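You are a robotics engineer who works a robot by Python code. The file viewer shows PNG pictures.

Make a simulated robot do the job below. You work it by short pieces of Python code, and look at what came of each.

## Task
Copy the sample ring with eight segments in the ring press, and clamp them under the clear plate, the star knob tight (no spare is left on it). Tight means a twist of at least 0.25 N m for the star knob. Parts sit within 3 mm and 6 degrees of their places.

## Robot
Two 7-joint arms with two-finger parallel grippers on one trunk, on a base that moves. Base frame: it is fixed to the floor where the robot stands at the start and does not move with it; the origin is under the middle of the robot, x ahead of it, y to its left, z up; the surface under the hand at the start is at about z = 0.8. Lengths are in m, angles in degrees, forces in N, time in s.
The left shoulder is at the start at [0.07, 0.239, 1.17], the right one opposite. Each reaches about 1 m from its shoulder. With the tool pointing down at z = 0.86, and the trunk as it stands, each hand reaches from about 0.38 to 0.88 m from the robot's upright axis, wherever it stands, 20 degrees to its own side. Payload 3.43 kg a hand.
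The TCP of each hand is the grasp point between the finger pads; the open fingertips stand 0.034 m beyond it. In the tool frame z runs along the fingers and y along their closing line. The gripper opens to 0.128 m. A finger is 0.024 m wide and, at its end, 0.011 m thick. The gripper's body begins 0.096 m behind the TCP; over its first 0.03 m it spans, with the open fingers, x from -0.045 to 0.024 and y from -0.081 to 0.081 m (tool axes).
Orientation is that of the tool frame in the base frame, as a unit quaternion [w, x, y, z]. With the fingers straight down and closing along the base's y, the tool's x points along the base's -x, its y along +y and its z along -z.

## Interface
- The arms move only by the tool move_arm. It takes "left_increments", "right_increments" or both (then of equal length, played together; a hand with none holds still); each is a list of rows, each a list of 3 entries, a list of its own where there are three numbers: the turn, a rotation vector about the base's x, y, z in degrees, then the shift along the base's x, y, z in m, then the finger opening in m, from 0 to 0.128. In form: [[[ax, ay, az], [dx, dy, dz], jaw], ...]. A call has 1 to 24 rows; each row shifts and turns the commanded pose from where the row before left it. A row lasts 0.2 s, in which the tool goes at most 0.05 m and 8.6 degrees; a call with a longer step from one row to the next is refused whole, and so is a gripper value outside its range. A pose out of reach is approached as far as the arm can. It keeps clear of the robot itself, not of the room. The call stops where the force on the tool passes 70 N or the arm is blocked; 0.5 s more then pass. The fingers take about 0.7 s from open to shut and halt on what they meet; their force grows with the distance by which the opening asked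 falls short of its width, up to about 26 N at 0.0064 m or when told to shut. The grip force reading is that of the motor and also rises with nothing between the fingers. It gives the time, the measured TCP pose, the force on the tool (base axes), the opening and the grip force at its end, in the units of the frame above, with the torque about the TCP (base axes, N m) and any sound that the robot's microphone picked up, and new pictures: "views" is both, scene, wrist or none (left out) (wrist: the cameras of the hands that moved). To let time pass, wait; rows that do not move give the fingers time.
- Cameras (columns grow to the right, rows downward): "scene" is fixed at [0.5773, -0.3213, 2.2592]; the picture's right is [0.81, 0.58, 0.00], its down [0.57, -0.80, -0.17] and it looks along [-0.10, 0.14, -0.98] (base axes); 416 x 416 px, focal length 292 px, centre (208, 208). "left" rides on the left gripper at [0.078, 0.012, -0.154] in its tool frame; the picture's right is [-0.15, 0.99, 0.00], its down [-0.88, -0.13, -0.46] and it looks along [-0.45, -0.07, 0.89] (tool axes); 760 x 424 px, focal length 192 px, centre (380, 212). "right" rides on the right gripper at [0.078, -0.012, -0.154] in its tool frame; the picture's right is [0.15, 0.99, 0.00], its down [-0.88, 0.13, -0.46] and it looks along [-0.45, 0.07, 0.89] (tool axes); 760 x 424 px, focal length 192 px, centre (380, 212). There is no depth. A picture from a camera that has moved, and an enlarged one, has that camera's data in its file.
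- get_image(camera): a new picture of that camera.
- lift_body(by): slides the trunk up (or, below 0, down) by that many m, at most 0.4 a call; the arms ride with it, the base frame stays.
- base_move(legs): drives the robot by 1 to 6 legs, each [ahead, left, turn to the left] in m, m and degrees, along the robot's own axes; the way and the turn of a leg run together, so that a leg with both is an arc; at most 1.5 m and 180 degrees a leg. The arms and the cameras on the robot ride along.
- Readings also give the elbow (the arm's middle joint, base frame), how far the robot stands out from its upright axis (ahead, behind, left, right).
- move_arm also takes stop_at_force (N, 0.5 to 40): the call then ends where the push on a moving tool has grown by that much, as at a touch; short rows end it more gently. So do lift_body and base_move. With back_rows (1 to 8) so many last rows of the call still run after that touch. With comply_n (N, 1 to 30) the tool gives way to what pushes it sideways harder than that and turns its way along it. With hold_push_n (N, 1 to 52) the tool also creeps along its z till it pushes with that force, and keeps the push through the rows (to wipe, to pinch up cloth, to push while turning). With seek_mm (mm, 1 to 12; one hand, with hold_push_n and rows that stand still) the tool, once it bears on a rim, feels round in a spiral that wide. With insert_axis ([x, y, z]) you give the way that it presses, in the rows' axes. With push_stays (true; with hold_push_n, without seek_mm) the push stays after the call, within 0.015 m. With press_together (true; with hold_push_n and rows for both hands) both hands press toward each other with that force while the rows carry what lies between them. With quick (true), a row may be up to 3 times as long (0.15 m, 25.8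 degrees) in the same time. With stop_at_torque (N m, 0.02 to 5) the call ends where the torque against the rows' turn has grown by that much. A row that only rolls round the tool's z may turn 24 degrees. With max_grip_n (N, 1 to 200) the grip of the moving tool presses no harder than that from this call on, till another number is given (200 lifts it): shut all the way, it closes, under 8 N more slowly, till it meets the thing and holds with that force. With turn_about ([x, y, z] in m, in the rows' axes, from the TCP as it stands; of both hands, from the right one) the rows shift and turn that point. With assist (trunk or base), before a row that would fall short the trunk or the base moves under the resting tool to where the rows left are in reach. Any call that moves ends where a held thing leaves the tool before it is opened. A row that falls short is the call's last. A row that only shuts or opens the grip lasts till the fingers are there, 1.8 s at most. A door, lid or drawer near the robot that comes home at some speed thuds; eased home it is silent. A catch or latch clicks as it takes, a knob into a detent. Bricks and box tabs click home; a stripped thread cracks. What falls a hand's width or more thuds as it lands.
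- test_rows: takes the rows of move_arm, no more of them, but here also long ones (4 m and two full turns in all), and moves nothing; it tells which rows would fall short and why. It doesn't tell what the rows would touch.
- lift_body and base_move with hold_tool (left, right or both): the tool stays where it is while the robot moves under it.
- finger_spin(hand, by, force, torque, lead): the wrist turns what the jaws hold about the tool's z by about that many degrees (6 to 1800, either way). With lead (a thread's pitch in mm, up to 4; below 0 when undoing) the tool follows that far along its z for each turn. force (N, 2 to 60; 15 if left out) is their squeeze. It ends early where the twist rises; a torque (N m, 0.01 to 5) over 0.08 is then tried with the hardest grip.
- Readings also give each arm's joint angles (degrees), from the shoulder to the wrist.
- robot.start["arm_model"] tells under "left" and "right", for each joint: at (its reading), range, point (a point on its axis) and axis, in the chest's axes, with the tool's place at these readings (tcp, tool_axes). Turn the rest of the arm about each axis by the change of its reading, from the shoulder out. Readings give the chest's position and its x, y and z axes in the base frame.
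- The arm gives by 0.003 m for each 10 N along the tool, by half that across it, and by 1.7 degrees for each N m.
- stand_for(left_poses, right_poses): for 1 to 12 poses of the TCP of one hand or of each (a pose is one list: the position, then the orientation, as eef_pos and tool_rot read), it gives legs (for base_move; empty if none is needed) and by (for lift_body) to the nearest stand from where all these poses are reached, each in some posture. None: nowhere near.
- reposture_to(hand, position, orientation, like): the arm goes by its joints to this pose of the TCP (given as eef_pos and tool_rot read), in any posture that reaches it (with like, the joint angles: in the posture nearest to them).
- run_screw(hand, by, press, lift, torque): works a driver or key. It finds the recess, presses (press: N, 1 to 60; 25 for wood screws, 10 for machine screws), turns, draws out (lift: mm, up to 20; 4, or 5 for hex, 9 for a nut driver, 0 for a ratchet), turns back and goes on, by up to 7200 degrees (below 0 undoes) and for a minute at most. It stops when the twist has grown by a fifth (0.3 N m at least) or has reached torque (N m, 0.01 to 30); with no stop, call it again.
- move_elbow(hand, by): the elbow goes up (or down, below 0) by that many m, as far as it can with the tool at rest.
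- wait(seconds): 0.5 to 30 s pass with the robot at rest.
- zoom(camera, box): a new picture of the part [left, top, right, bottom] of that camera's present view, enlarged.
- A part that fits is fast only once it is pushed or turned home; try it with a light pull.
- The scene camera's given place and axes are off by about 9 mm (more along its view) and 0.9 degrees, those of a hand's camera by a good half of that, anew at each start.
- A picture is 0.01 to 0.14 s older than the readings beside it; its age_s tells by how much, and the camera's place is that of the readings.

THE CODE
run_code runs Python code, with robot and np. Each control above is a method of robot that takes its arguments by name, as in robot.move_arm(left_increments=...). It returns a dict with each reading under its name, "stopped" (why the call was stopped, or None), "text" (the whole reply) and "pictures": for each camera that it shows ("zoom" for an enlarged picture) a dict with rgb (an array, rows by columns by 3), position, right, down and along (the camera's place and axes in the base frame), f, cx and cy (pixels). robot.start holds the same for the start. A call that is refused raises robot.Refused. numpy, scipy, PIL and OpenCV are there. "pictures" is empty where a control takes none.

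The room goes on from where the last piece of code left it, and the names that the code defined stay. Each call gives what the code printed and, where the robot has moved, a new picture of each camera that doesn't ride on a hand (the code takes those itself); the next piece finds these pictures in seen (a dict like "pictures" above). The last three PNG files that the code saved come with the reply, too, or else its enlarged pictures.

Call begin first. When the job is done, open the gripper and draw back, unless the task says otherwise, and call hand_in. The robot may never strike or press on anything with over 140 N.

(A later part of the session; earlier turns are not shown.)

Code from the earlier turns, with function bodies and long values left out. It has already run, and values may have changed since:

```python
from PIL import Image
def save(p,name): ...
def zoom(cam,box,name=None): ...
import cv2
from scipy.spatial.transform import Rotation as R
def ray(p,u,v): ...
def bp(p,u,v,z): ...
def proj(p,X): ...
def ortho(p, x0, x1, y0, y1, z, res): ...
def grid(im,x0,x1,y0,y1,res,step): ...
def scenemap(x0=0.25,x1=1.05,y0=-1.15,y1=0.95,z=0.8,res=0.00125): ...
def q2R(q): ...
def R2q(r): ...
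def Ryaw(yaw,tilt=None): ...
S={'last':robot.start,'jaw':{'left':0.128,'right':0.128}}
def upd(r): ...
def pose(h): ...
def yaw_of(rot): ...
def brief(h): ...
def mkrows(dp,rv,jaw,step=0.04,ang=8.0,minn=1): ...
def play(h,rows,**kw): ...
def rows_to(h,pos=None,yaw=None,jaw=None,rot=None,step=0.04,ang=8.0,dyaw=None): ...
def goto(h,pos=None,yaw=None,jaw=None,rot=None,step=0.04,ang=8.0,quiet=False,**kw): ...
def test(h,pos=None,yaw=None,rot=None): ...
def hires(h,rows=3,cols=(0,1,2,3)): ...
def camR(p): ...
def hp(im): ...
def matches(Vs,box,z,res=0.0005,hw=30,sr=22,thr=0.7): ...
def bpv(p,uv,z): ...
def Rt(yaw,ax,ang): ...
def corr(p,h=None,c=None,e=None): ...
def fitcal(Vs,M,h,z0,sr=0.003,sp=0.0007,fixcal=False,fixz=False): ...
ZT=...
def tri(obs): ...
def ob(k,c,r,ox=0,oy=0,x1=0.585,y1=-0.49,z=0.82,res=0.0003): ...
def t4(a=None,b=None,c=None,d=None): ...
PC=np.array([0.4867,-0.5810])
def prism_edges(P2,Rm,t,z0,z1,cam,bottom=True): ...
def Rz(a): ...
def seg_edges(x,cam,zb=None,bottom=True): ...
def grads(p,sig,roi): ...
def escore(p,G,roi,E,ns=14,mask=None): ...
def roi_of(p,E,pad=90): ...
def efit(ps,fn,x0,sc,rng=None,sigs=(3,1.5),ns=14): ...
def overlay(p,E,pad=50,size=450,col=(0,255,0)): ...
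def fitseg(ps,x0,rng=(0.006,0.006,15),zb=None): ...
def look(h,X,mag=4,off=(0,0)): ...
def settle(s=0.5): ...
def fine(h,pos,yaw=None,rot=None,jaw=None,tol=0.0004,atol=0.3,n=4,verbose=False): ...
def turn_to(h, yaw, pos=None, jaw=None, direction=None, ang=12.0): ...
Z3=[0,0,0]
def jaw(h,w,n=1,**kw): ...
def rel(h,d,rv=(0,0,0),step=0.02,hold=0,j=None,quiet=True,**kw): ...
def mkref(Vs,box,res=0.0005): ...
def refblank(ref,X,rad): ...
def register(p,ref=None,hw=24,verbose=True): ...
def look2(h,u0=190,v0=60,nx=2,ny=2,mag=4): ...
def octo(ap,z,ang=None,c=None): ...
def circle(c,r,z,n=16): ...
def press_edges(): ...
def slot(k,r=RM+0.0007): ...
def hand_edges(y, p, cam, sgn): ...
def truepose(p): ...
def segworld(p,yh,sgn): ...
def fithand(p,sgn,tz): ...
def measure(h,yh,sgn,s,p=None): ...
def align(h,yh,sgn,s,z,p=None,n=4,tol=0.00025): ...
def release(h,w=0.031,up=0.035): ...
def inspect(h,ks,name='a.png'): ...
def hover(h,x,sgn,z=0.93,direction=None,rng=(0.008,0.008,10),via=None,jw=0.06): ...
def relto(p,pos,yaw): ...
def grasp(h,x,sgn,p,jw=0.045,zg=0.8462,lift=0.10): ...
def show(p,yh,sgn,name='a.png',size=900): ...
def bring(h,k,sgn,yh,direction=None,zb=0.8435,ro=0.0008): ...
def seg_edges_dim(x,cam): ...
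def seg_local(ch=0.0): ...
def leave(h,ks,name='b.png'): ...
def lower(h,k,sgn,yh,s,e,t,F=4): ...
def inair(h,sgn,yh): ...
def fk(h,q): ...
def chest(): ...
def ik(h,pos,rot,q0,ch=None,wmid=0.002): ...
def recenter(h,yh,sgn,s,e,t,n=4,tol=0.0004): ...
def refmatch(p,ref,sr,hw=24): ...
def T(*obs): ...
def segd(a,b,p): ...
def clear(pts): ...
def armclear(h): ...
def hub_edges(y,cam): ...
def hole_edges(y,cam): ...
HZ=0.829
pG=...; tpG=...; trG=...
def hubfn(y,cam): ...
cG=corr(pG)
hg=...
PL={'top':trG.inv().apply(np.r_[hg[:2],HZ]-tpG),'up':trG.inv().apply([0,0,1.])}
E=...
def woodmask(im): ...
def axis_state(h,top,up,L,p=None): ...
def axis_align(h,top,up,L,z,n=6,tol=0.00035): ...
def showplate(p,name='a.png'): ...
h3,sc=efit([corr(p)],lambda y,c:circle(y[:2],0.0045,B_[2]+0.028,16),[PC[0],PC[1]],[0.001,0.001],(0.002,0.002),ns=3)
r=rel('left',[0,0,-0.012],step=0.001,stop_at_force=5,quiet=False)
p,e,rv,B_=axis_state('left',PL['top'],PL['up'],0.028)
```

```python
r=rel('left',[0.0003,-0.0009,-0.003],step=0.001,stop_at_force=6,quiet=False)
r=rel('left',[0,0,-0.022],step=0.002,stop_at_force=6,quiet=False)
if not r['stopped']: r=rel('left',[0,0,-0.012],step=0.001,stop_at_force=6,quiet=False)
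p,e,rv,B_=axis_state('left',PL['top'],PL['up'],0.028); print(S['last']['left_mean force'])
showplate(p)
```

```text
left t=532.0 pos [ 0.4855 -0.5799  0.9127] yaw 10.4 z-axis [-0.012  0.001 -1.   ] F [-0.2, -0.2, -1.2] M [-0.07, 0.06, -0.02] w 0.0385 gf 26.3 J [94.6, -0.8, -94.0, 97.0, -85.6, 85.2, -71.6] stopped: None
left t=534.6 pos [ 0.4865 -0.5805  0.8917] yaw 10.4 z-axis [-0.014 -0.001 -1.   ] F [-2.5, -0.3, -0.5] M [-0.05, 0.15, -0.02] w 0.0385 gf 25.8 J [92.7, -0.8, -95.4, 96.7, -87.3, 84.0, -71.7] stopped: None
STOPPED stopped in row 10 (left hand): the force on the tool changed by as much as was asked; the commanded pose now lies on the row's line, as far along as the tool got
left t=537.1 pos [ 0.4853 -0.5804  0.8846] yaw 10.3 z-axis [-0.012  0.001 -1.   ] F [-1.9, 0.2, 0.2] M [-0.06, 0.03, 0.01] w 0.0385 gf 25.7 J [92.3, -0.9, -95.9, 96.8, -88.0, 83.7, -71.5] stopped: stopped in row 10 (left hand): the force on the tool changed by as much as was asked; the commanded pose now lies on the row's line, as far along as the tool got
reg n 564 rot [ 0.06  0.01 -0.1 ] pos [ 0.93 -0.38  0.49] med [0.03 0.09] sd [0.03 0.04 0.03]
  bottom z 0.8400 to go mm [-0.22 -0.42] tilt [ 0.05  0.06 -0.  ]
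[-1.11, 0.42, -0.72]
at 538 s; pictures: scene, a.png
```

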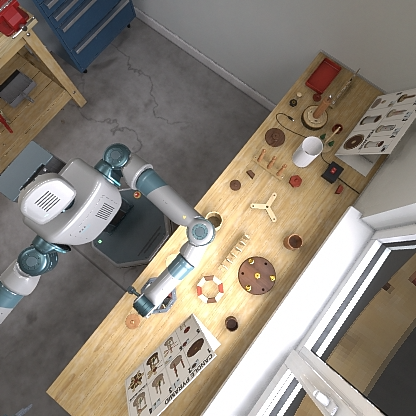

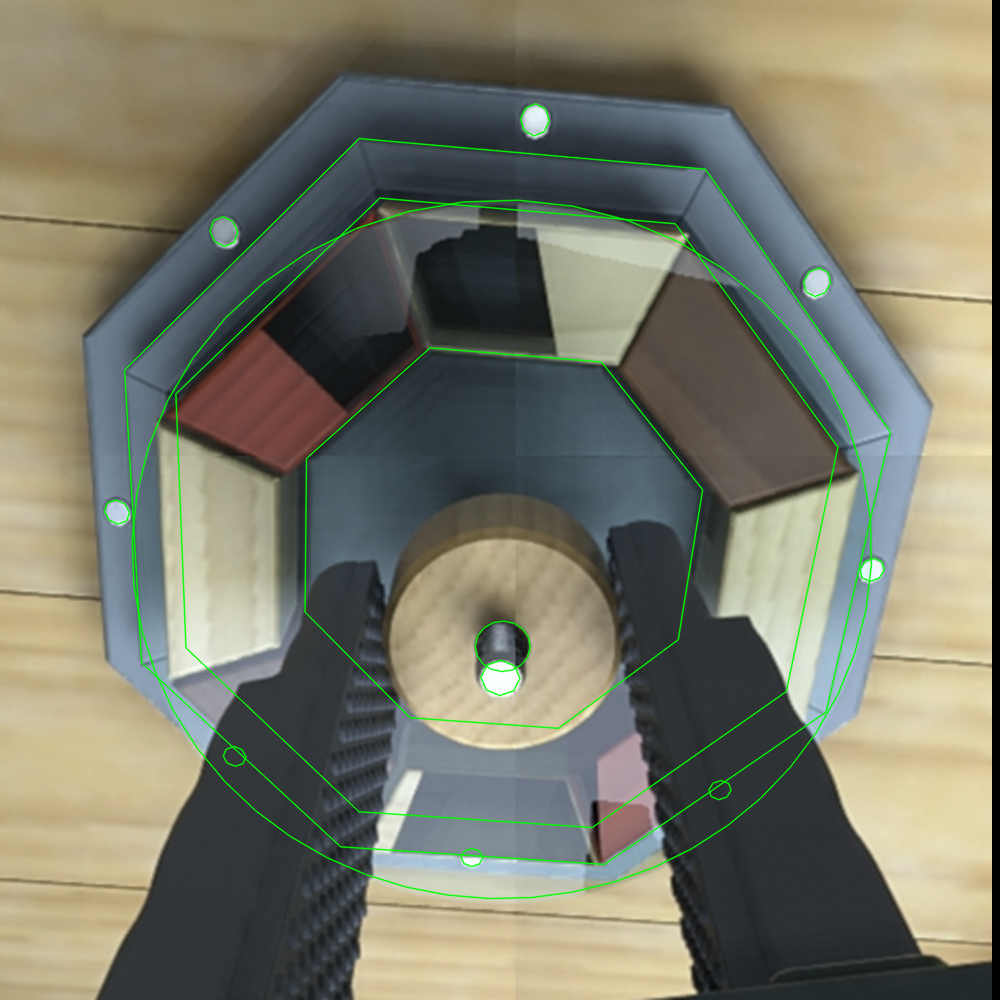

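```python
jaw('left',0.056); r=rel('left',[0,0,0.03],step=0.006,stop_at_force=6)
rel('left',[0,0,0.95-pose('left')[0][2]],step=0.015,quiet=False); jaw('left',0.128); settle()
pA=look2('left'); register(pA)
goto('left',[PC[0]+0.02,PC[1]+0.09,0.95],10); settle(); pB=look2('left',u0=120); register(pB)
ps=[corr(pA),corr(pB)]
hh,sc=efit(ps,lambda y,c:circle(y[:2],0.0192,y[2],32),[PC[0],PC[1],0.866],[0.001,0.001,0.001],(0.001,0.001,0.003),ns=3); print('hub rim',hh.round(4),sc)
Image.fromarray(np.hstack([overlay(q,circle(hh,0.0192,hh[2],32)+circle(PC,0.003,0.8805,8)+circle(PC,0.066,0.845,48),size=750) for q in ps])).save('a.png')
```

```text
left t=540.9 pos [ 0.4873 -0.58    0.9507] yaw 10.3 z-axis [-0.012  0.003 -1.   ] F [0.3, -0.7, 0.0] M [-0.01, 0.04, -0.03] w 0.0565 gf 0.1 J [97.3, -0.4, -91.2, 96.7, -82.5, 87.7, -72.0] stopped: None
reg n 461 rot [-0.03 -0.12  0.03] pos [0.68 0.48 0.38] med [0.02 0.1 ] sd [0.06 0.06 0.04]
left t=543.5 pos [ 0.5067 -0.4923  0.9494] yaw 9.9 z-axis [-0.002  0.002 -1.   ] F [-0.2, -0.1, -0.7] M [-0.01, -0.01, 0.01] w 0.1281 gf 0.0 J [97.0, 11.1, -91.4, 105.2, -83.5, 88.2, -75.5] stopped: None
reg n 463 rot [-0.02 -0.09  0.03] pos [ 1.79 -1.43 -0.8 ] med [0.02 0.09] sd [0.07 0.06 0.05]
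hub rim [ 0.488  -0.5803  0.8669] 1.6972799772752722
at 544 s; pictures: scene, a.png
```

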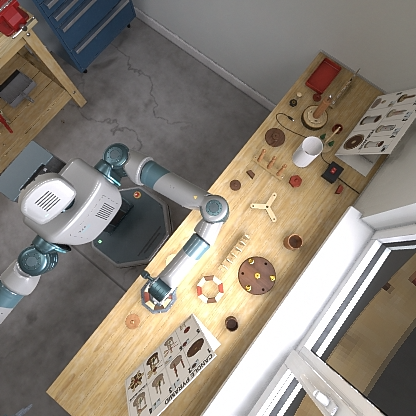

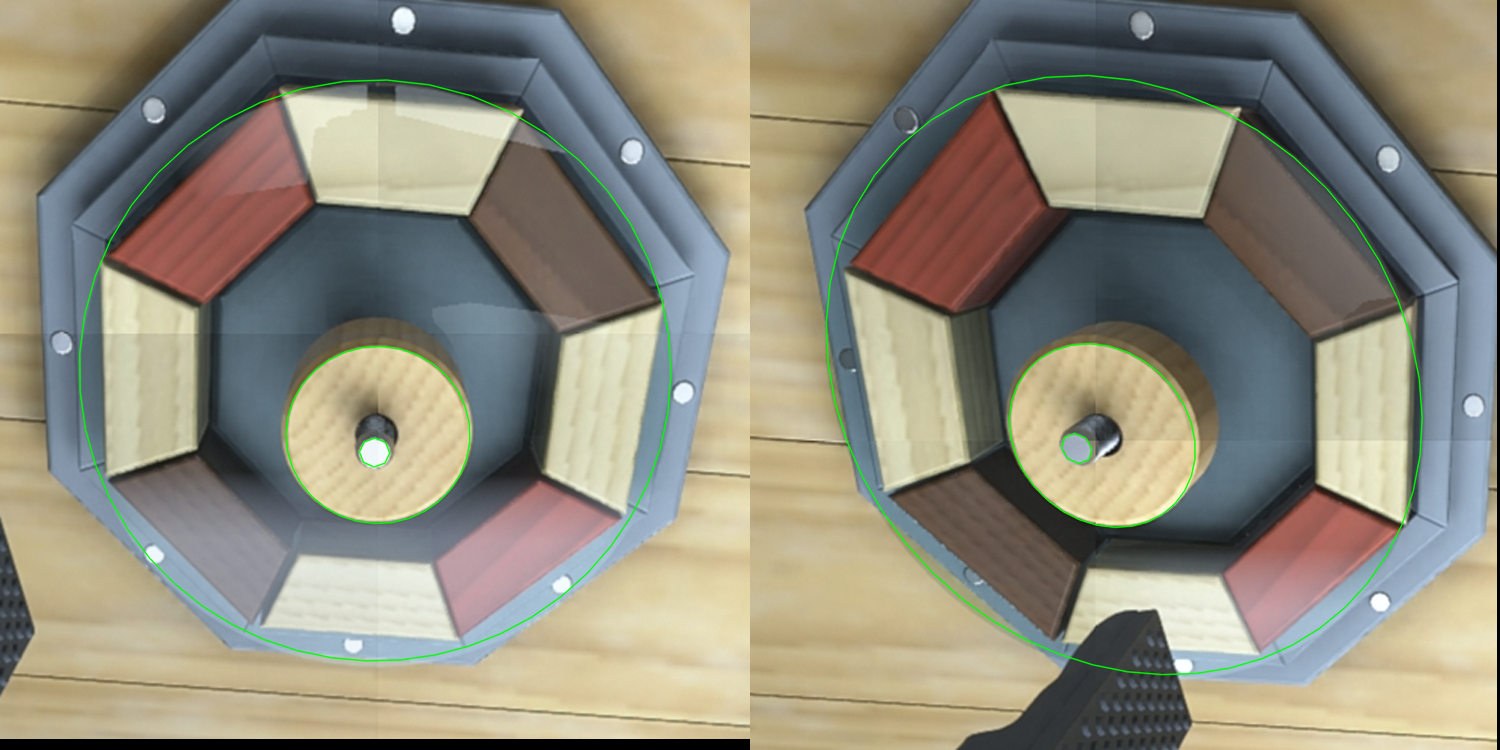

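```python
goto('left',[0.50,-0.47,1.07],40,jaw=0.08)
r=upd(robot.base_move(legs=[[0,0.44,0.6]])); print(r['stopped'],r['chest position'],r['robot x, y, heading']); brief('left'); brief('right')
test('left',[0.4716,0.62,1.07],90)
turn_to('left',90,[0.46,0.35,1.07],direction=+1)
goto('left',[0.465,0.62,1.05],90); print(armclear('left'),S['last']['stands out'])
test('left',[0.4716,0.62,0.845],90)
r=goto('left',[0.4716,0.62,0.93],90,step=0.015,stop_at_force=5); print(armclear('left'),S['last']['stands out']); settle()
pK=look('left',[0.4716,0.62,0.82],4); save(pK,'a.png')
im,m=ortho(corr(pK),0.4316,0.5116,0.58,0.66,0.8233,0.0001); Image.fromarray(grid(im,0.4316,0.5116,0.58,0.66,0.0001,0.01)).save('b.png')
```

```text
left t=545.4 pos [ 0.5001 -0.4685  1.0712] yaw 39.9 z-axis [ 0.003  0.003 -1.   ] F [0.5, 0.6, -0.2] M [0.0, 0.02, -0.04] w 0.0795 gf 0.1 J [108.1, 14.1, -86.2, 104.1, -71.3, 93.4, -48.1] stopped: None
None [0.007, -0.0031, 1.1438] [-0.0008, -0.0048, -0.4]
left t=548.5 pos [ 0.5026 -0.0275  1.0716] yaw 40.5 z-axis [ 0.004  0.001 -1.   ] F [0.9, -0.3, -0.2] M [-0.02, 0.01, 0.02] w 0.0795 gf 0.0 J [108.1, 14.1, -86.1, 104.2, -71.3, 93.4, -48.2] stopped: None
right t=548.5 pos [ 0.3939 -0.7301  1.0294] yaw -90.0 z-axis [-0.001 -0.001 -1.   ] F [-0.4, -0.4, -0.4] M [-0.03, 0.0, -0.01] w 0.0602 gf 0.1 J [80.0, 93.9, -61.3, 89.3, -89.7, 108.6, -94.3] stopped: None
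every row is in reach
left t=551.2 pos [0.4631 0.352  1.0709] yaw 90.0 z-axis [-0.003  0.003 -1.   ] F [0.7, -0.3, 0.4] M [0.02, -0.01, -0.01] w 0.0795 gf 0.1 J [112.2, 65.7, -89.1, 122.1, -70.8, 102.8, -31.4] stopped: None
left t=553.7 pos [0.4618 0.6192 1.0495] yaw 90.0 z-axis [ 0.007  0.004 -1.   ] F [-0.2, -0.5, -0.3] M [0.02, 0.02, -0.05] w 0.0795 gf 0.0 J [110.2, 84.4, -89.9, 97.2, -85.6, 109.4, -76.5] stopped: None
({'stem': 0.302, 'stick': 0.413, 'tube': 0.426, 'led': 0.412, 'led4': 0.471}, array([0.141, 0.662, 1.171])) [0.523, 0.299, 0.725, 0.773]
every row is in reach
left t=559.0 pos [0.471  0.6194 0.9308] yaw 90.0 z-axis [-0.004 -0.001 -1.   ] F [0.0, 0.5, -0.1] M [0.03, 0.0, 0.03] w 0.0795 gf 0.1 J [97.8, 86.0, -94.9, 99.0, -88.9, 92.8, -77.1] stopped: None
({'stem': 0.199, 'stick': 0.327, 'tube': 0.339, 'led': 0.312, 'led4': 0.387}, array([0.134, 0.664, 1.151])) [0.534, 0.299, 0.727, 0.773]
at 559 s; pictures: scene, a.png, b.png
```

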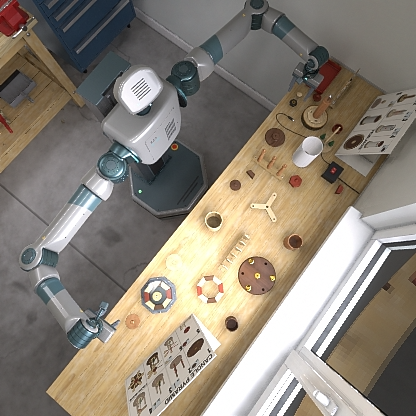

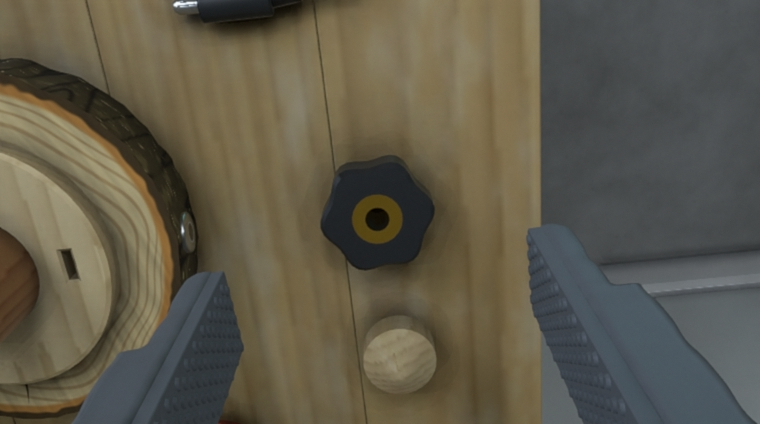

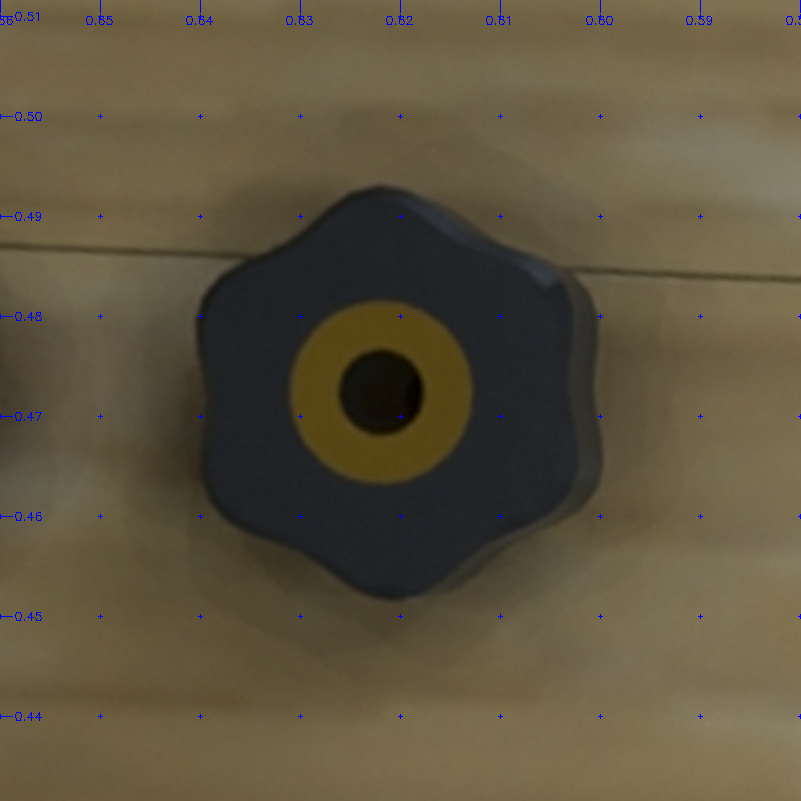

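```python
KZ=0.8233
def kfit(p,x0,z,rng=0.003):
    y,sc=efit([corr(p)],lambda y,c:circle(y[:2],0.0091,z,20)+circle(y[:2],0.0043,z,12),x0,[0.001,0.001],(rng,rng),ns=3); print('knob',y.round(4),'%.2f'%sc); return y
kx=kfit(pK,[0.4724,0.6219],KZ); KY=121.7
turn_to('left',KY,[kx[0],kx[1],0.93],jaw=0.054)
r=goto('left',[kx[0],kx[1],0.872],KY,step=0.01,stop_at_force=4); print(armclear('left')); settle()
p=look('left',[kx[0],kx[1],0.82],5); kx=kfit(p,kx,KZ)
kk,sc=efit([corr(pK),corr(p)],lambda y,c:circle(y[:2],y[3],y[2],20),[kx[0],kx[1],KZ,0.0091],[0.001,0.001,0.001,0.0005],None,ns=3); print(kk.round(4))
d,rv=relto(p,[kx[0],kx[1],0.842],KY)
r=rel('left',d,rv,step=0.006,stop_at_force=4,quiet=False); settle()
p2=look('left',[kx[0],kx[1],0.82],5); kx2=kfit(p2,kx,KZ); print(truepose(p2)[0])
Image.fromarray(np.vstack([p['rgb'],p2['rgb']])).save('a.png')
```

```text
knob [0.4724 0.6219] 1.79
left t=560.8 pos [0.4727 0.6211 0.9282] yaw 121.7 z-axis [-0.002 -0.003 -1.   ] F [0.3, -0.5, -0.8] M [0.0, -0.03, -0.01] w 0.0535 gf 0.1 J [95.9, 86.1, -93.2, 98.4, -88.9, 92.4, -45.9] stopped: None
left t=563.6 pos [0.4732 0.6218 0.8716] yaw 121.6 z-axis [ 0.003 -0.006 -1.   ] F [0.7, 0.2, -0.6] M [0.02, 0.0, 0.0] w 0.0535 gf 0.1 J [90.2, 86.0, -95.7, 98.3, -90.5, 84.2, -46.0] stopped: None
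({'stem': 0.164, 'stick': 0.301, 'tube': 0.312, 'led': 0.273, 'led4': 0.354}, array([0.134, 0.664, 1.142]))
knob [0.4718 0.6203] 1.77
[0.4721 0.6201 0.8247 0.009 ]
left t=565.8 pos [0.4719 0.621  0.8439] yaw 121.6 z-axis [ 0.002  0.003 -1.   ] F [0.5, 0.7, -0.5] M [0.01, -0.01, 0.03] w 0.0535 gf 0.1 J [87.2, 85.6, -97.0, 98.4, -92.0, 80.2, -45.3] stopped: None
knob [0.472  0.6223] 1.81
[0.471423   0.62229973 0.84242716]
at 566 s; pictures: scene, a.png
```

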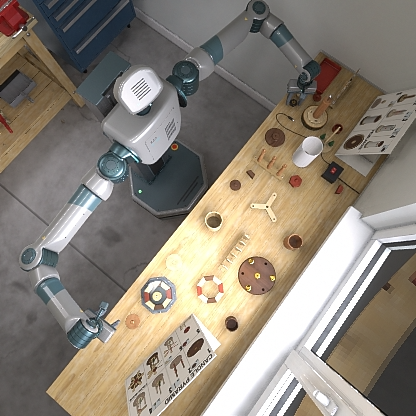

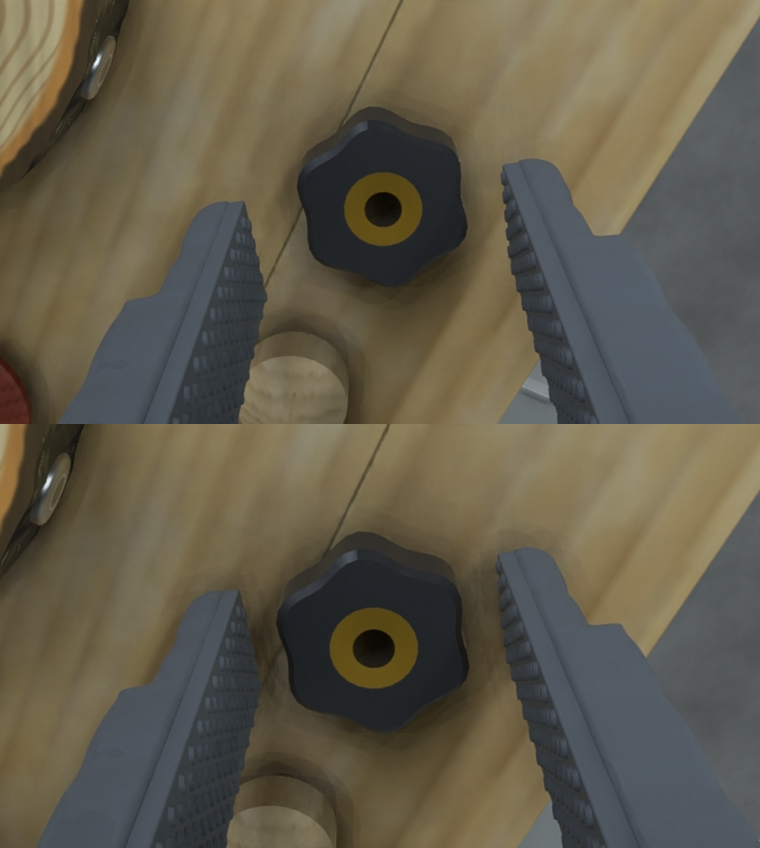

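```python
jaw('left',0.044); jaw('left',0.0); settle(); brief('left')
pG=look('left',[kx[0],kx[1],0.82],5); tpG,trG=truepose(pG); print(tpG,trG.as_matrix()[:,2])
KH=0.023; kg=kfit(pG,tpG[:2],ZT+KH)
KN={'top':trG.inv().apply(np.r_[kg,ZT+KH]-tpG),'up':trG.inv().apply([0,0,1.])}; print(KN)
r=rel('left',[0,0,0.02],step=0.006,stop_at_force=6)
rel('left',[-0.01,0,0.21],step=0.03); settle(); brief('left'); print(S['last']['left_mean force'])
tp,tr=pose('left'); pH=look('left',tp+tr.apply([0,0,0.02]),5)
tpH,trH=truepose(pH); TT=tpH+trH.apply(KN['top']); print(TT.round(4)); kfit(pH,TT[:2],TT[2])
Image.fromarray(np.vstack([pG['rgb'],pH['rgb']])).save('a.png')
```

```text
left t=568.2 pos [0.4721 0.6206 0.8433] yaw 121.6 z-axis [-0.002  0.005 -1.   ] F [0.6, 0.0, 0.0] M [0.0, 0.01, -0.01] w 0.0389 gf 25.9 J [87.1, 85.5, -97.0, 98.4, -92.0, 80.3, -45.3] stopped: None
[0.47099848 0.62175155 0.84210047] [-0.00203635  0.00598498 -0.99998002]
knob [0.4715 0.6211] 1.79
{'top': array([ 0.00092484, -0.00011626,  0.01804711]), 'up': array([-0.00616521, -0.00139891, -0.99998002])}
left t=572.0 pos [0.4626 0.6215 1.0713] yaw 121.6 z-axis [-0.002  0.005 -1.   ] F [0.5, 0.3, -0.3] M [-0.02, 0.0, 0.02] w 0.0389 gf 26.4 J [103.2, 83.0, -79.2, 95.4, -86.3, 113.6, -45.1] stopped: None
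[0.03, -0.55, -0.31]
[0.4633 0.621  1.055 ]
knob [0.4633 0.621 ] 1.80
at 572 s; pictures: scene, a.png
```

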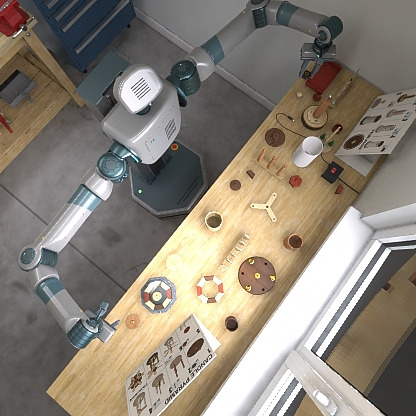

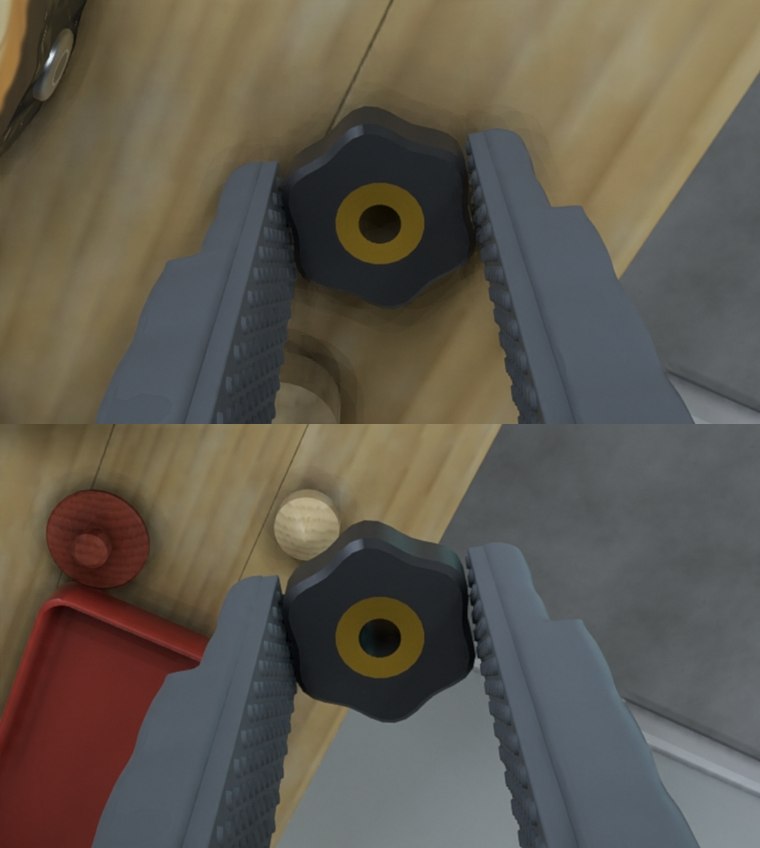

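```python
goto('left',[0.46,0.35,1.07],121.6); goto('left',[0.50,-0.02,1.05],121.6)
r=upd(robot.base_move(legs=[[0,-0.46,0]])); print(r['stopped'],r['chest position'],r['robot x, y, heading']); brief('left'); brief('right')
turn_to('left',180,[PC[0],PC[1],0.98],direction=+1)
goto('left',[PC[0],PC[1],0.932],180,step=0.012)
p,e,B_=axis_align('left',KN['top'],KN['up'],KH,0.8845,n=5,tol=0.0005)
def showknob(p,name='a.png'):
    tp,tr=truepose(p); T_=tp+tr.apply(KN['top'])
    Image.fromarray(overlay(corr(p),press_edges()+circle(T_,0.0091,T_[2]),size=900)).save(name)
showknob(p)
```

```text
left t=573.9 pos [0.4611 0.3482 1.0709] yaw 121.7 z-axis [-0.003  0.006 -1.   ] F [0.1, -0.2, -0.3] M [0.0, 0.01, 0.0] w 0.0389 gf 25.9 J [106.4, 65.2, -81.7, 122.7, -71.4, 105.6, 2.2] stopped: None
left t=576.6 pos [ 0.4969 -0.0214  1.0507] yaw 121.7 z-axis [ 0.009 -0.005 -1.   ] F [0.3, -0.1, 0.3] M [-0.04, 0.02, 0.0] w 0.0389 gf 25.7 J [105.8, 15.3, -86.0, 107.5, -73.7, 92.6, 34.8] stopped: None
None [0.0079, -0.4611, 1.1427] [0.0049, -0.4545, 0.5]
left t=579.3 pos [ 0.4985 -0.4733  1.0504] yaw 122.1 z-axis [ 0.007 -0.004 -1.   ] F [0.6, -0.1, 0.2] M [0.01, 0.0, 0.01] w 0.0389 gf 25.9 J [105.8, 15.5, -86.0, 107.5, -73.6, 92.7, 34.7] stopped: None
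right t=579.3 pos [ 0.402  -1.1814  1.0289] yaw -89.7 z-axis [-0.003  0.003 -1.   ] F [-0.1, 0.5, -0.3] M [0.04, 0.02, 0.01] w 0.0602 gf 0.0 J [80.1, 93.8, -61.1, 89.5, -89.7, 108.9, -94.1] stopped: None
left t=581.5 pos [ 0.4865 -0.5792  0.9806] yaw 179.9 z-axis [ 0.014  0.006 -1.   ] F [-0.2, 0.1, 0.1] M [-0.02, 0.03, -0.01] w 0.0389 gf 25.7 J [104.8, 0.5, -94.8, 99.2, -77.1, 83.4, 96.8] stopped: None
left t=583.0 pos [ 0.4875 -0.5809  0.9318] yaw 179.9 z-axis [-0.002 -0.002 -1.   ] F [0.5, 0.2, 0.2] M [0.01, -0.01, -0.07] w 0.0389 gf 26.4 J [100.7, 0.2, -97.7, 99.5, -80.7, 80.5, 97.4] stopped: None
reg n 693 rot [ 0.04  0.02 -0.01] pos [ 0.49 -0.18 -0.28] med [0.02 0.07] sd [0.05 0.04 0.02]
  bottom z 0.8909 to go mm [-1.46 -0.07] tilt [ 0.29  0.16 -0.  ]
reg n 642 rot [ 0.03  0.1  -0.04] pos [-0.05 -0.22  0.45] med [0.03 0.07] sd [0.04 0.04 0.03]
  bottom z 0.8838 to go mm [0.15 0.56] tilt [-0.18 -0.19  0.  ]
reg n 660 rot [-0.01 -0.    0.03] pos [ 1.12 -1.55 -0.02] med [0.03 0.08] sd [0.04 0.04 0.03]
  bottom z 0.8848 to go mm [ 0.25 -0.16] tilt [-0.17 -0.19  0.  ]
at 586 s; pictures: scene, a.png
```

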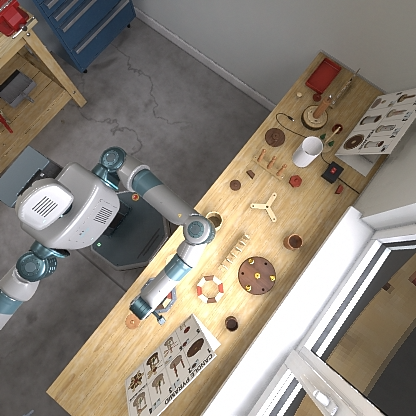

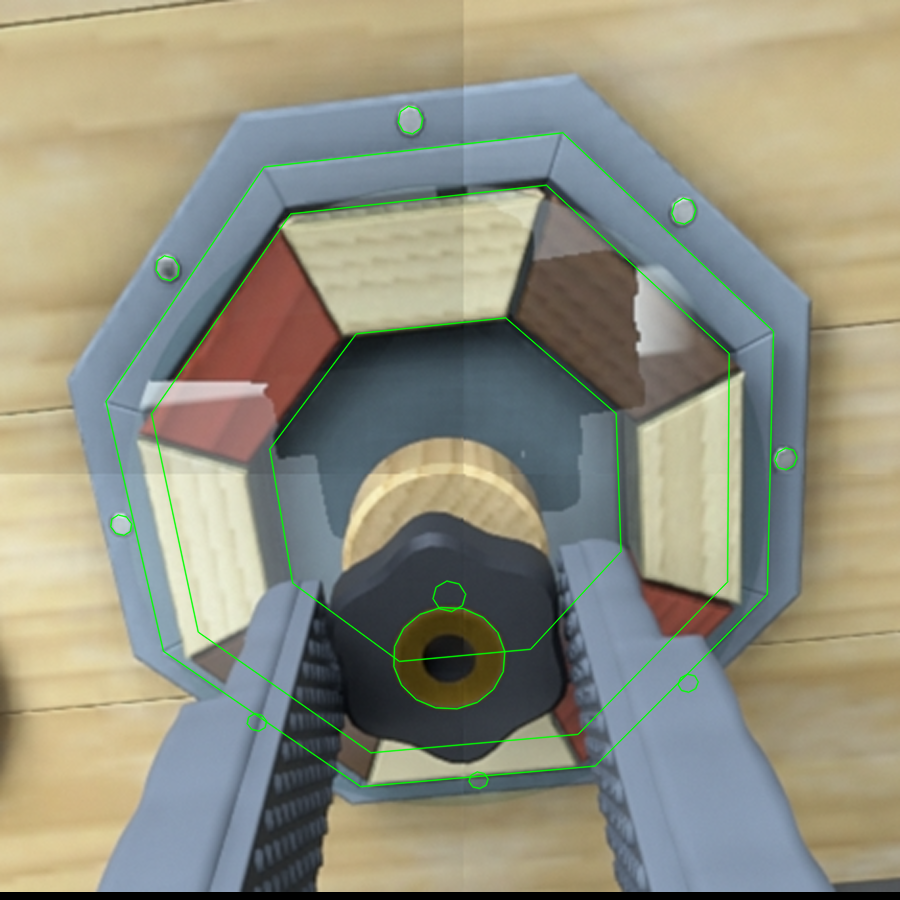

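```python
r=rel('left',[0,0,-0.012],step=0.0008,stop_at_force=4,quiet=False)
p,e,rv,B_=axis_state('left',KN['top'],KN['up'],KH); print(S['last']['left_mean force'],S['last']['left_moment'])
showknob(p)
```

```text
left t=588.9 pos [ 0.4848 -0.5803  0.9164] yaw 179.9 z-axis [-0.008  0.004 -1.   ] F [-1.6, -0.8, -0.2] M [-0.01, 0.03, 0.02] w 0.0389 gf 26.0 J [99.4, -0.2, -98.9, 99.4, -81.7, 79.8, 97.5] stopped: None
reg n 609 rot [-0.01  0.09  0.02] pos [ 0.67 -0.2  -0.39] med [0.02 0.08] sd [0.04 0.04 0.03]
  bottom z 0.8734 to go mm [ 0.22 -0.53] tilt [-0.09 -0.24  0.  ]
[-0.8, -0.73, 0.11] [-0.06, 0.04, 0.0]
at 589 s; pictures: scene, a.png
```

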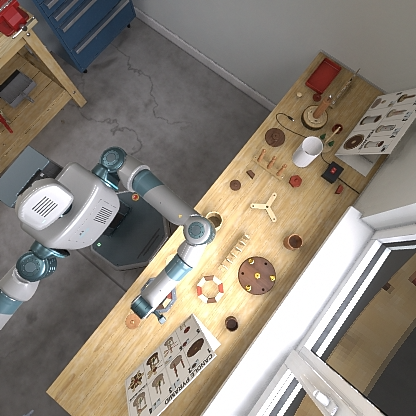

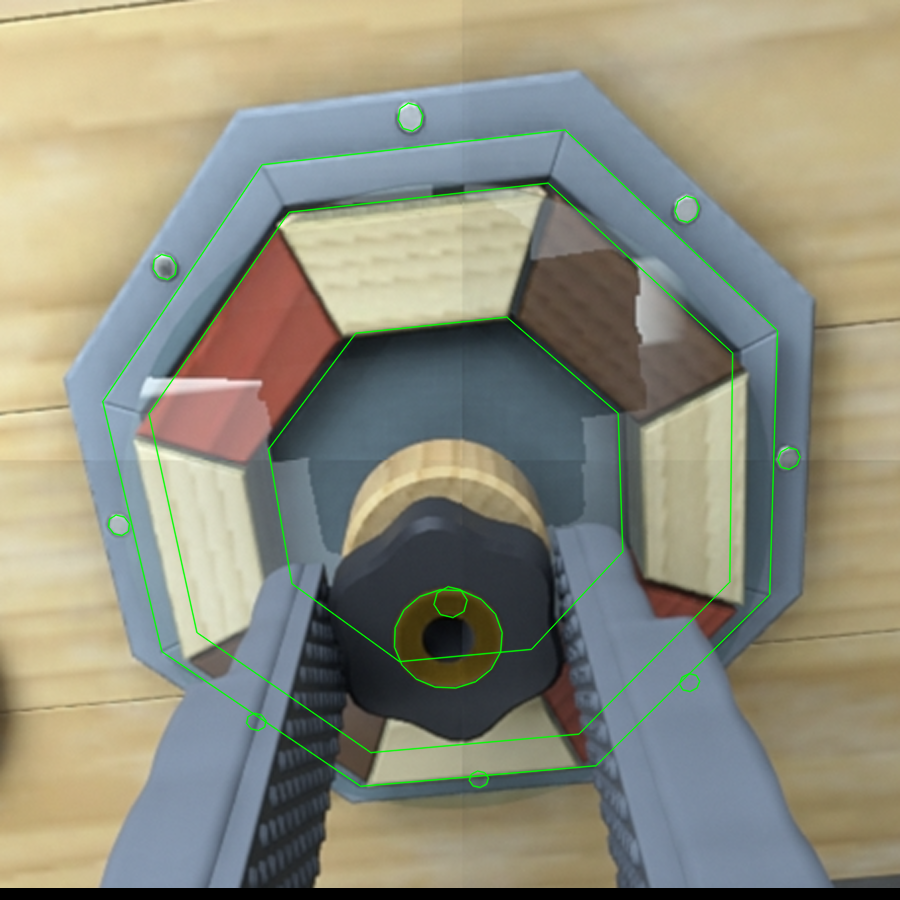

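```python
r=rel('left',[0,-0.0003,-0.008],step=0.0006,stop_at_force=4,quiet=False)
p,e,rv,B_=axis_state('left',KN['top'],KN['up'],KH); print(S['last']['left_mean force'],S['last']['left_moment'])
showknob(p)
```

```text
STOPPED stopped in row 6 (left hand): the force on the tool changed by as much as was asked; the commanded pose now lies on the row's line, as far along as the tool got
left t=591.2 pos [ 0.4851 -0.5814  0.913 ] yaw 179.9 z-axis [-0.01   0.004 -1.   ] F [-1.6, -0.4, -0.9] M [0.0, 0.03, 0.01] w 0.0389 gf 25.7 J [99.2, -0.3, -99.0, 99.3, -81.8, 79.7, 97.6] stopped: stopped in row 6 (left hand): the force on the tool changed by as much as was asked; the commanded pose now lies on the row's line, as far along as the tool got
reg n 603 rot [ 0.03  0.05 -0.08] pos [ 1.36  0.72 -0.61] med [0.02 0.08] sd [0.04 0.04 0.03]
  bottom z 0.8721 to go mm [ 0.51 -0.19] tilt [-0.14 -0.26  0.  ]
[-1.69, -0.67, -0.09] [-0.05, 0.05, 0.0]
at 592 s; pictures: scene, a.png
```

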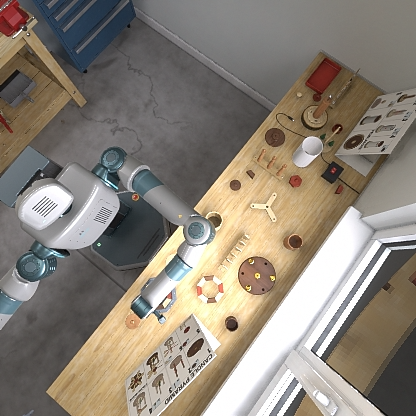

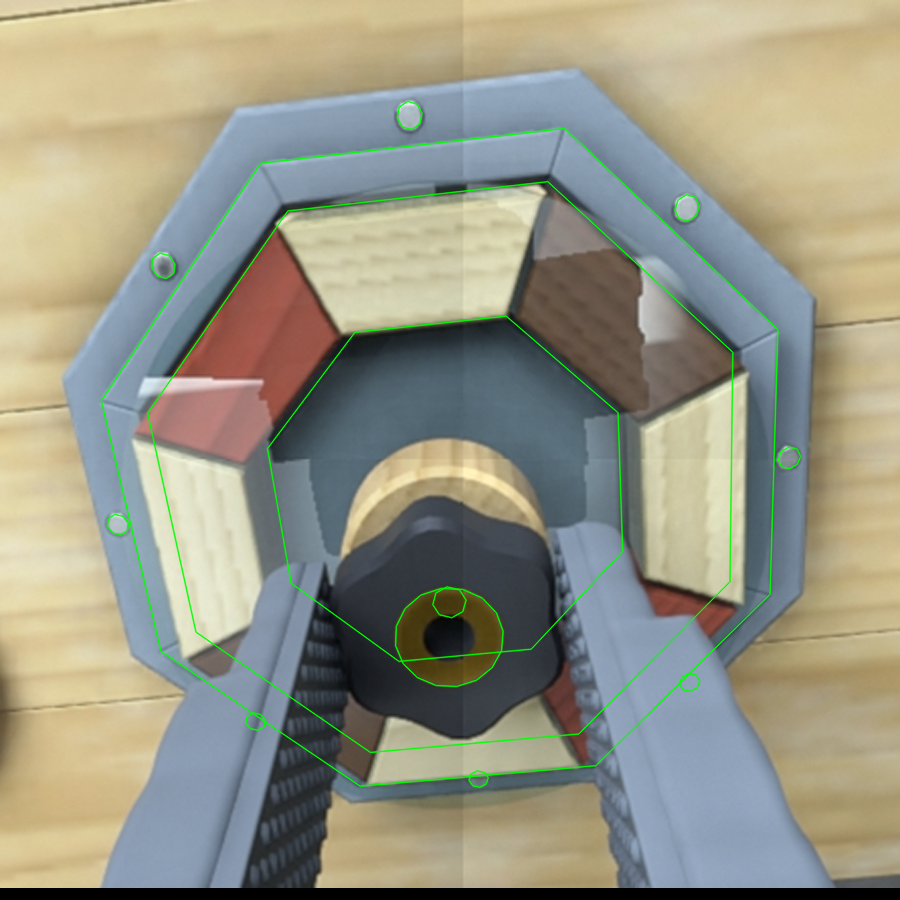

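```python
tp,tr=truepose(p); off=tr.apply(KN['top']); off=[float(off[0]),float(off[1]),0.0]
rel('left',[-0.0004,-0.0002,0])
rows=[[[0,0,-8.4],Z3,0.0]]*24
try:
    r=upd(robot.move_arm(left_increments=rows,hold_push_n=5,turn_about=off,stop_at_torque=0.15)); print(r['text'])
except robot.Refused as ex: print('refused',ex)
p,e,rv,B_=axis_state('left',KN['top'],KN['up'],KH); print(S['last']['left_mean force'],S['last']['left_moment'])
showknob(p)
```

```text
time: 597.4
left_eef_pos: [0.4866, -0.5801, 0.9125]
left_tool_rot: [0.005, 0.186, 0.983, -0.003]
left_ft_force: [-0.1, 3.8, 4.8]
left_moment: [0.0, 0.05, 0.07]
left_grip_width: 0.0389
left_grip_force: 26.5
left_joint angles: [93.6, 0.6, -92.9, 100.1, -87.7, 86.2, -102.5]
left_elbow: [0.4987, -0.2385, 1.1698]
right_eef_pos: [0.4008, -1.1805, 1.0283]
right_tool_rot: [0.001, 0.705, 0.709, 0.0]
right_ft_force: [-0.3, -0.6, 0.0]
right_moment: [0.01, -0.01, -0.06]
right_grip_width: 0.0602
right_grip_force: 0.1
right_joint angles: [80.1, 93.8, -61.2, 89.3, -89.8, 108.7, -94.3]
right_elbow: [0.0821, -1.1256, 1.1578]
left joints allow a turn about the tool's z of: [60.0, -300.0]
trunk travel left (down, up): [-0.624, 0.316]
robot x, y, heading: [0.0064, -0.4556, 0.7]
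stands out: [0.567, 0.299, 0.299, 0.774]
chest position: [0.0085, -0.4564, 1.1438]
chest axes: [[1.0, 0.0073, -0.0029], [-0.0073, 1.0, 0.0024], [0.0029, -0.0023, 1.0]]
stops so far: 1, the hardest at 71 N
reg n 532 rot [-0.1   0.02  0.01] pos [-0.25  0.56  0.4 ] med [0.02 0.09] sd [0.03 0.05 0.03]
  bottom z 0.8714 to go mm [-0.39  0.2 ] tilt [ 0.19  0.25 -0.  ]
[0.65, 3.24, 5.34] [0.01, 0.0, 0.05]
at 598 s; pictures: scene, a.png
```

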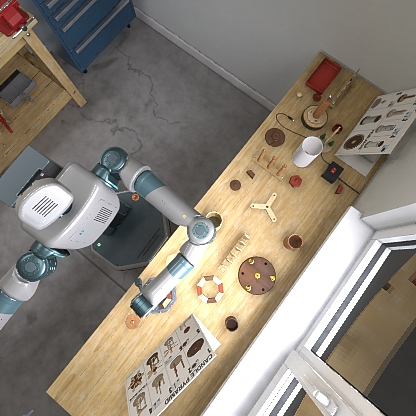

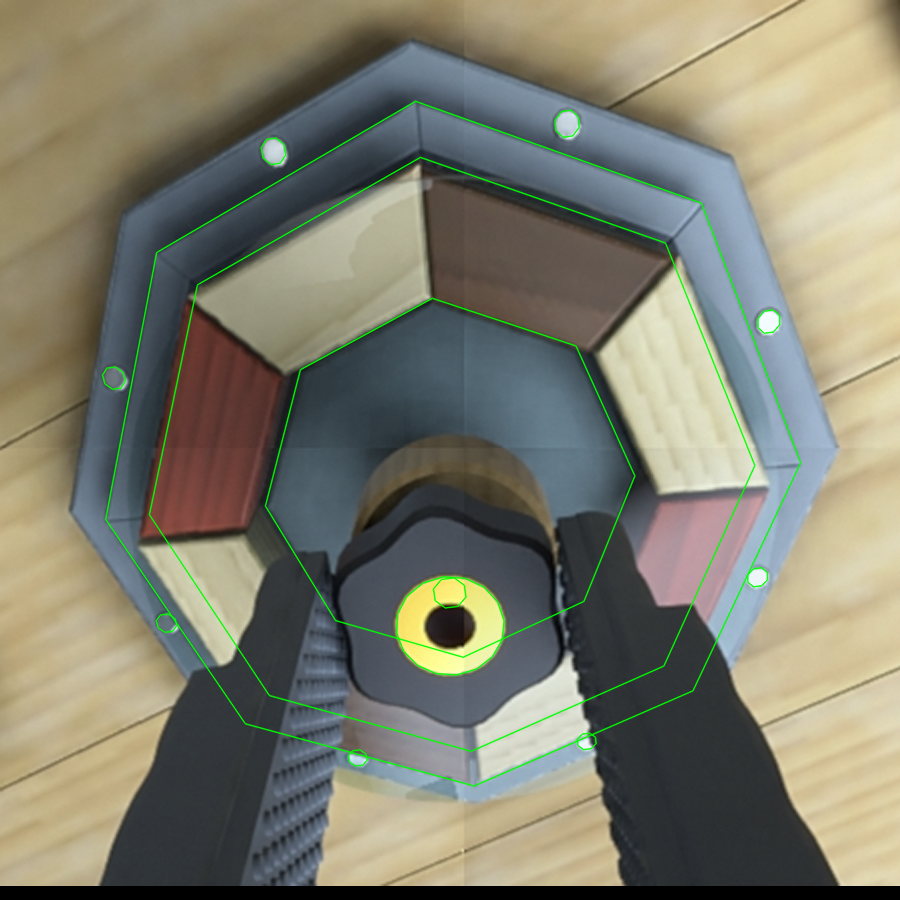

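```python
def knob_state():
    settle(); p=look2('left',u0=130,v0=30,nx=2,ny=2,mag=3); register(p,verbose=False); tp,tr=truepose(p)
    print('  tcp-axis mm',((tp[:2]-PC)*1000).round(2),'z %.4f'%tp[2],'yaw %.1f'%yaw_of(tr),'tilt',tr.as_matrix()[:2,2].round(3),'F',S['last']['left_mean force'],'M',S['last']['left_moment']); return p,tp,tr
def regrip(back=240,z=None):
    jaw('left',0.056)
    n=int(np.ceil(back/20)); play('left',[[[0,0,back/n],Z3,0.056]]*n)
    p,tp,tr=knob_state()
    rv=np.degrees(np.cross(-tr.as_matrix()[:,2],[0,0,1.]))
    d=np.r_[PC-tp[:2],0 if z is None else z-tp[2]]
    if np.linalg.norm(d)>0.0006 or np.linalg.norm(rv)>0.5: rel('left',d,rv)
    jaw('left',0.045); jaw('left',0.0); brief('left')
def stroke(deg=240,n=24,tq=0.12,push=3):
    r=upd(robot.move_arm(left_increments=[[[0,0,-deg/n],Z3,0.0]]*n,hold_push_n=push,stop_at_torque=tq)); brief('left'); return r
zk=truepose(p)[0][2]
for i in range(2):
    regrip(240,zk); r=stroke(); p,tp,tr=knob_state(); zk=tp[2]
    if r['stopped']: break
save(look('left',tp+np.array([0,0,-0.02]),4),'a.png')
```

```text
tcp-axis mm [-0.52  0.28] z 0.9112 yaw -141.4 tilt [-0.015 -0.003] F [-0.11, 0.1, -0.18] M [-0.03, -0.01, 0.03]
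left t=605.1 pos [ 0.4859 -0.5806  0.9113] yaw -141.5 z-axis [ 0.004  0.001 -1.   ] F [-0.5, 1.8, -0.5] M [-0.03, -0.03, -0.01] w 0.0387 gf 26.5 J [98.5, -0.2, -98.7, 99.8, -83.4, 80.1, 136.9] stopped: None
left t=610.8 pos [ 0.4854 -0.5792  0.9117] yaw -21.7 z-axis [-0.003  0.005 -1.   ] F [-2.3, -1.3, 2.3] M [-0.01, -0.02, 0.01] w 0.0387 gf 26.1 J [92.4, 0.4, -92.3, 99.5, -87.8, 87.4, -103.2] stopped: None
  tcp-axis mm [-0.01  0.08] z 0.9115 yaw -21.9 tilt [-0.005  0.004] F [-3.85, -1.93, 2.33] M [0.01, -0.02, 0.02]
  tcp-axis mm [ 0.85 -0.32] z 0.9103 yaw -141.7 tilt [ 0.003 -0.003] F [0.11, -0.12, 0.13] M [-0.02, 0.0, 0.01]
left t=618.3 pos [ 0.4867 -0.58    0.9121] yaw -141.4 z-axis [ 0.002  0.001 -1.   ] F [-1.3, 1.2, 0.2] M [-0.03, 0.01, -0.01] w 0.0388 gf 26.1 J [96.8, 0.2, -96.7, 99.7, -84.6, 82.3, 136.9] stopped: None
left t=623.7 pos [ 0.4849 -0.5808  0.9107] yaw -21.3 z-axis [-0.001  0.004 -1.   ] F [-3.9, -0.6, 3.0] M [0.01, -0.05, 0.03] w 0.0388 gf 26.2 J [92.0, 0.4, -91.5, 99.6, -88.3, 88.3, -102.7] stopped: None
  tcp-axis mm [-0.12  0.1 ] z 0.9106 yaw -21.8 tilt [-0.001  0.005] F [-3.82, -0.95, 2.7] M [0.03, -0.09, 0.04]
at 624 s; pictures: scene, a.png
```

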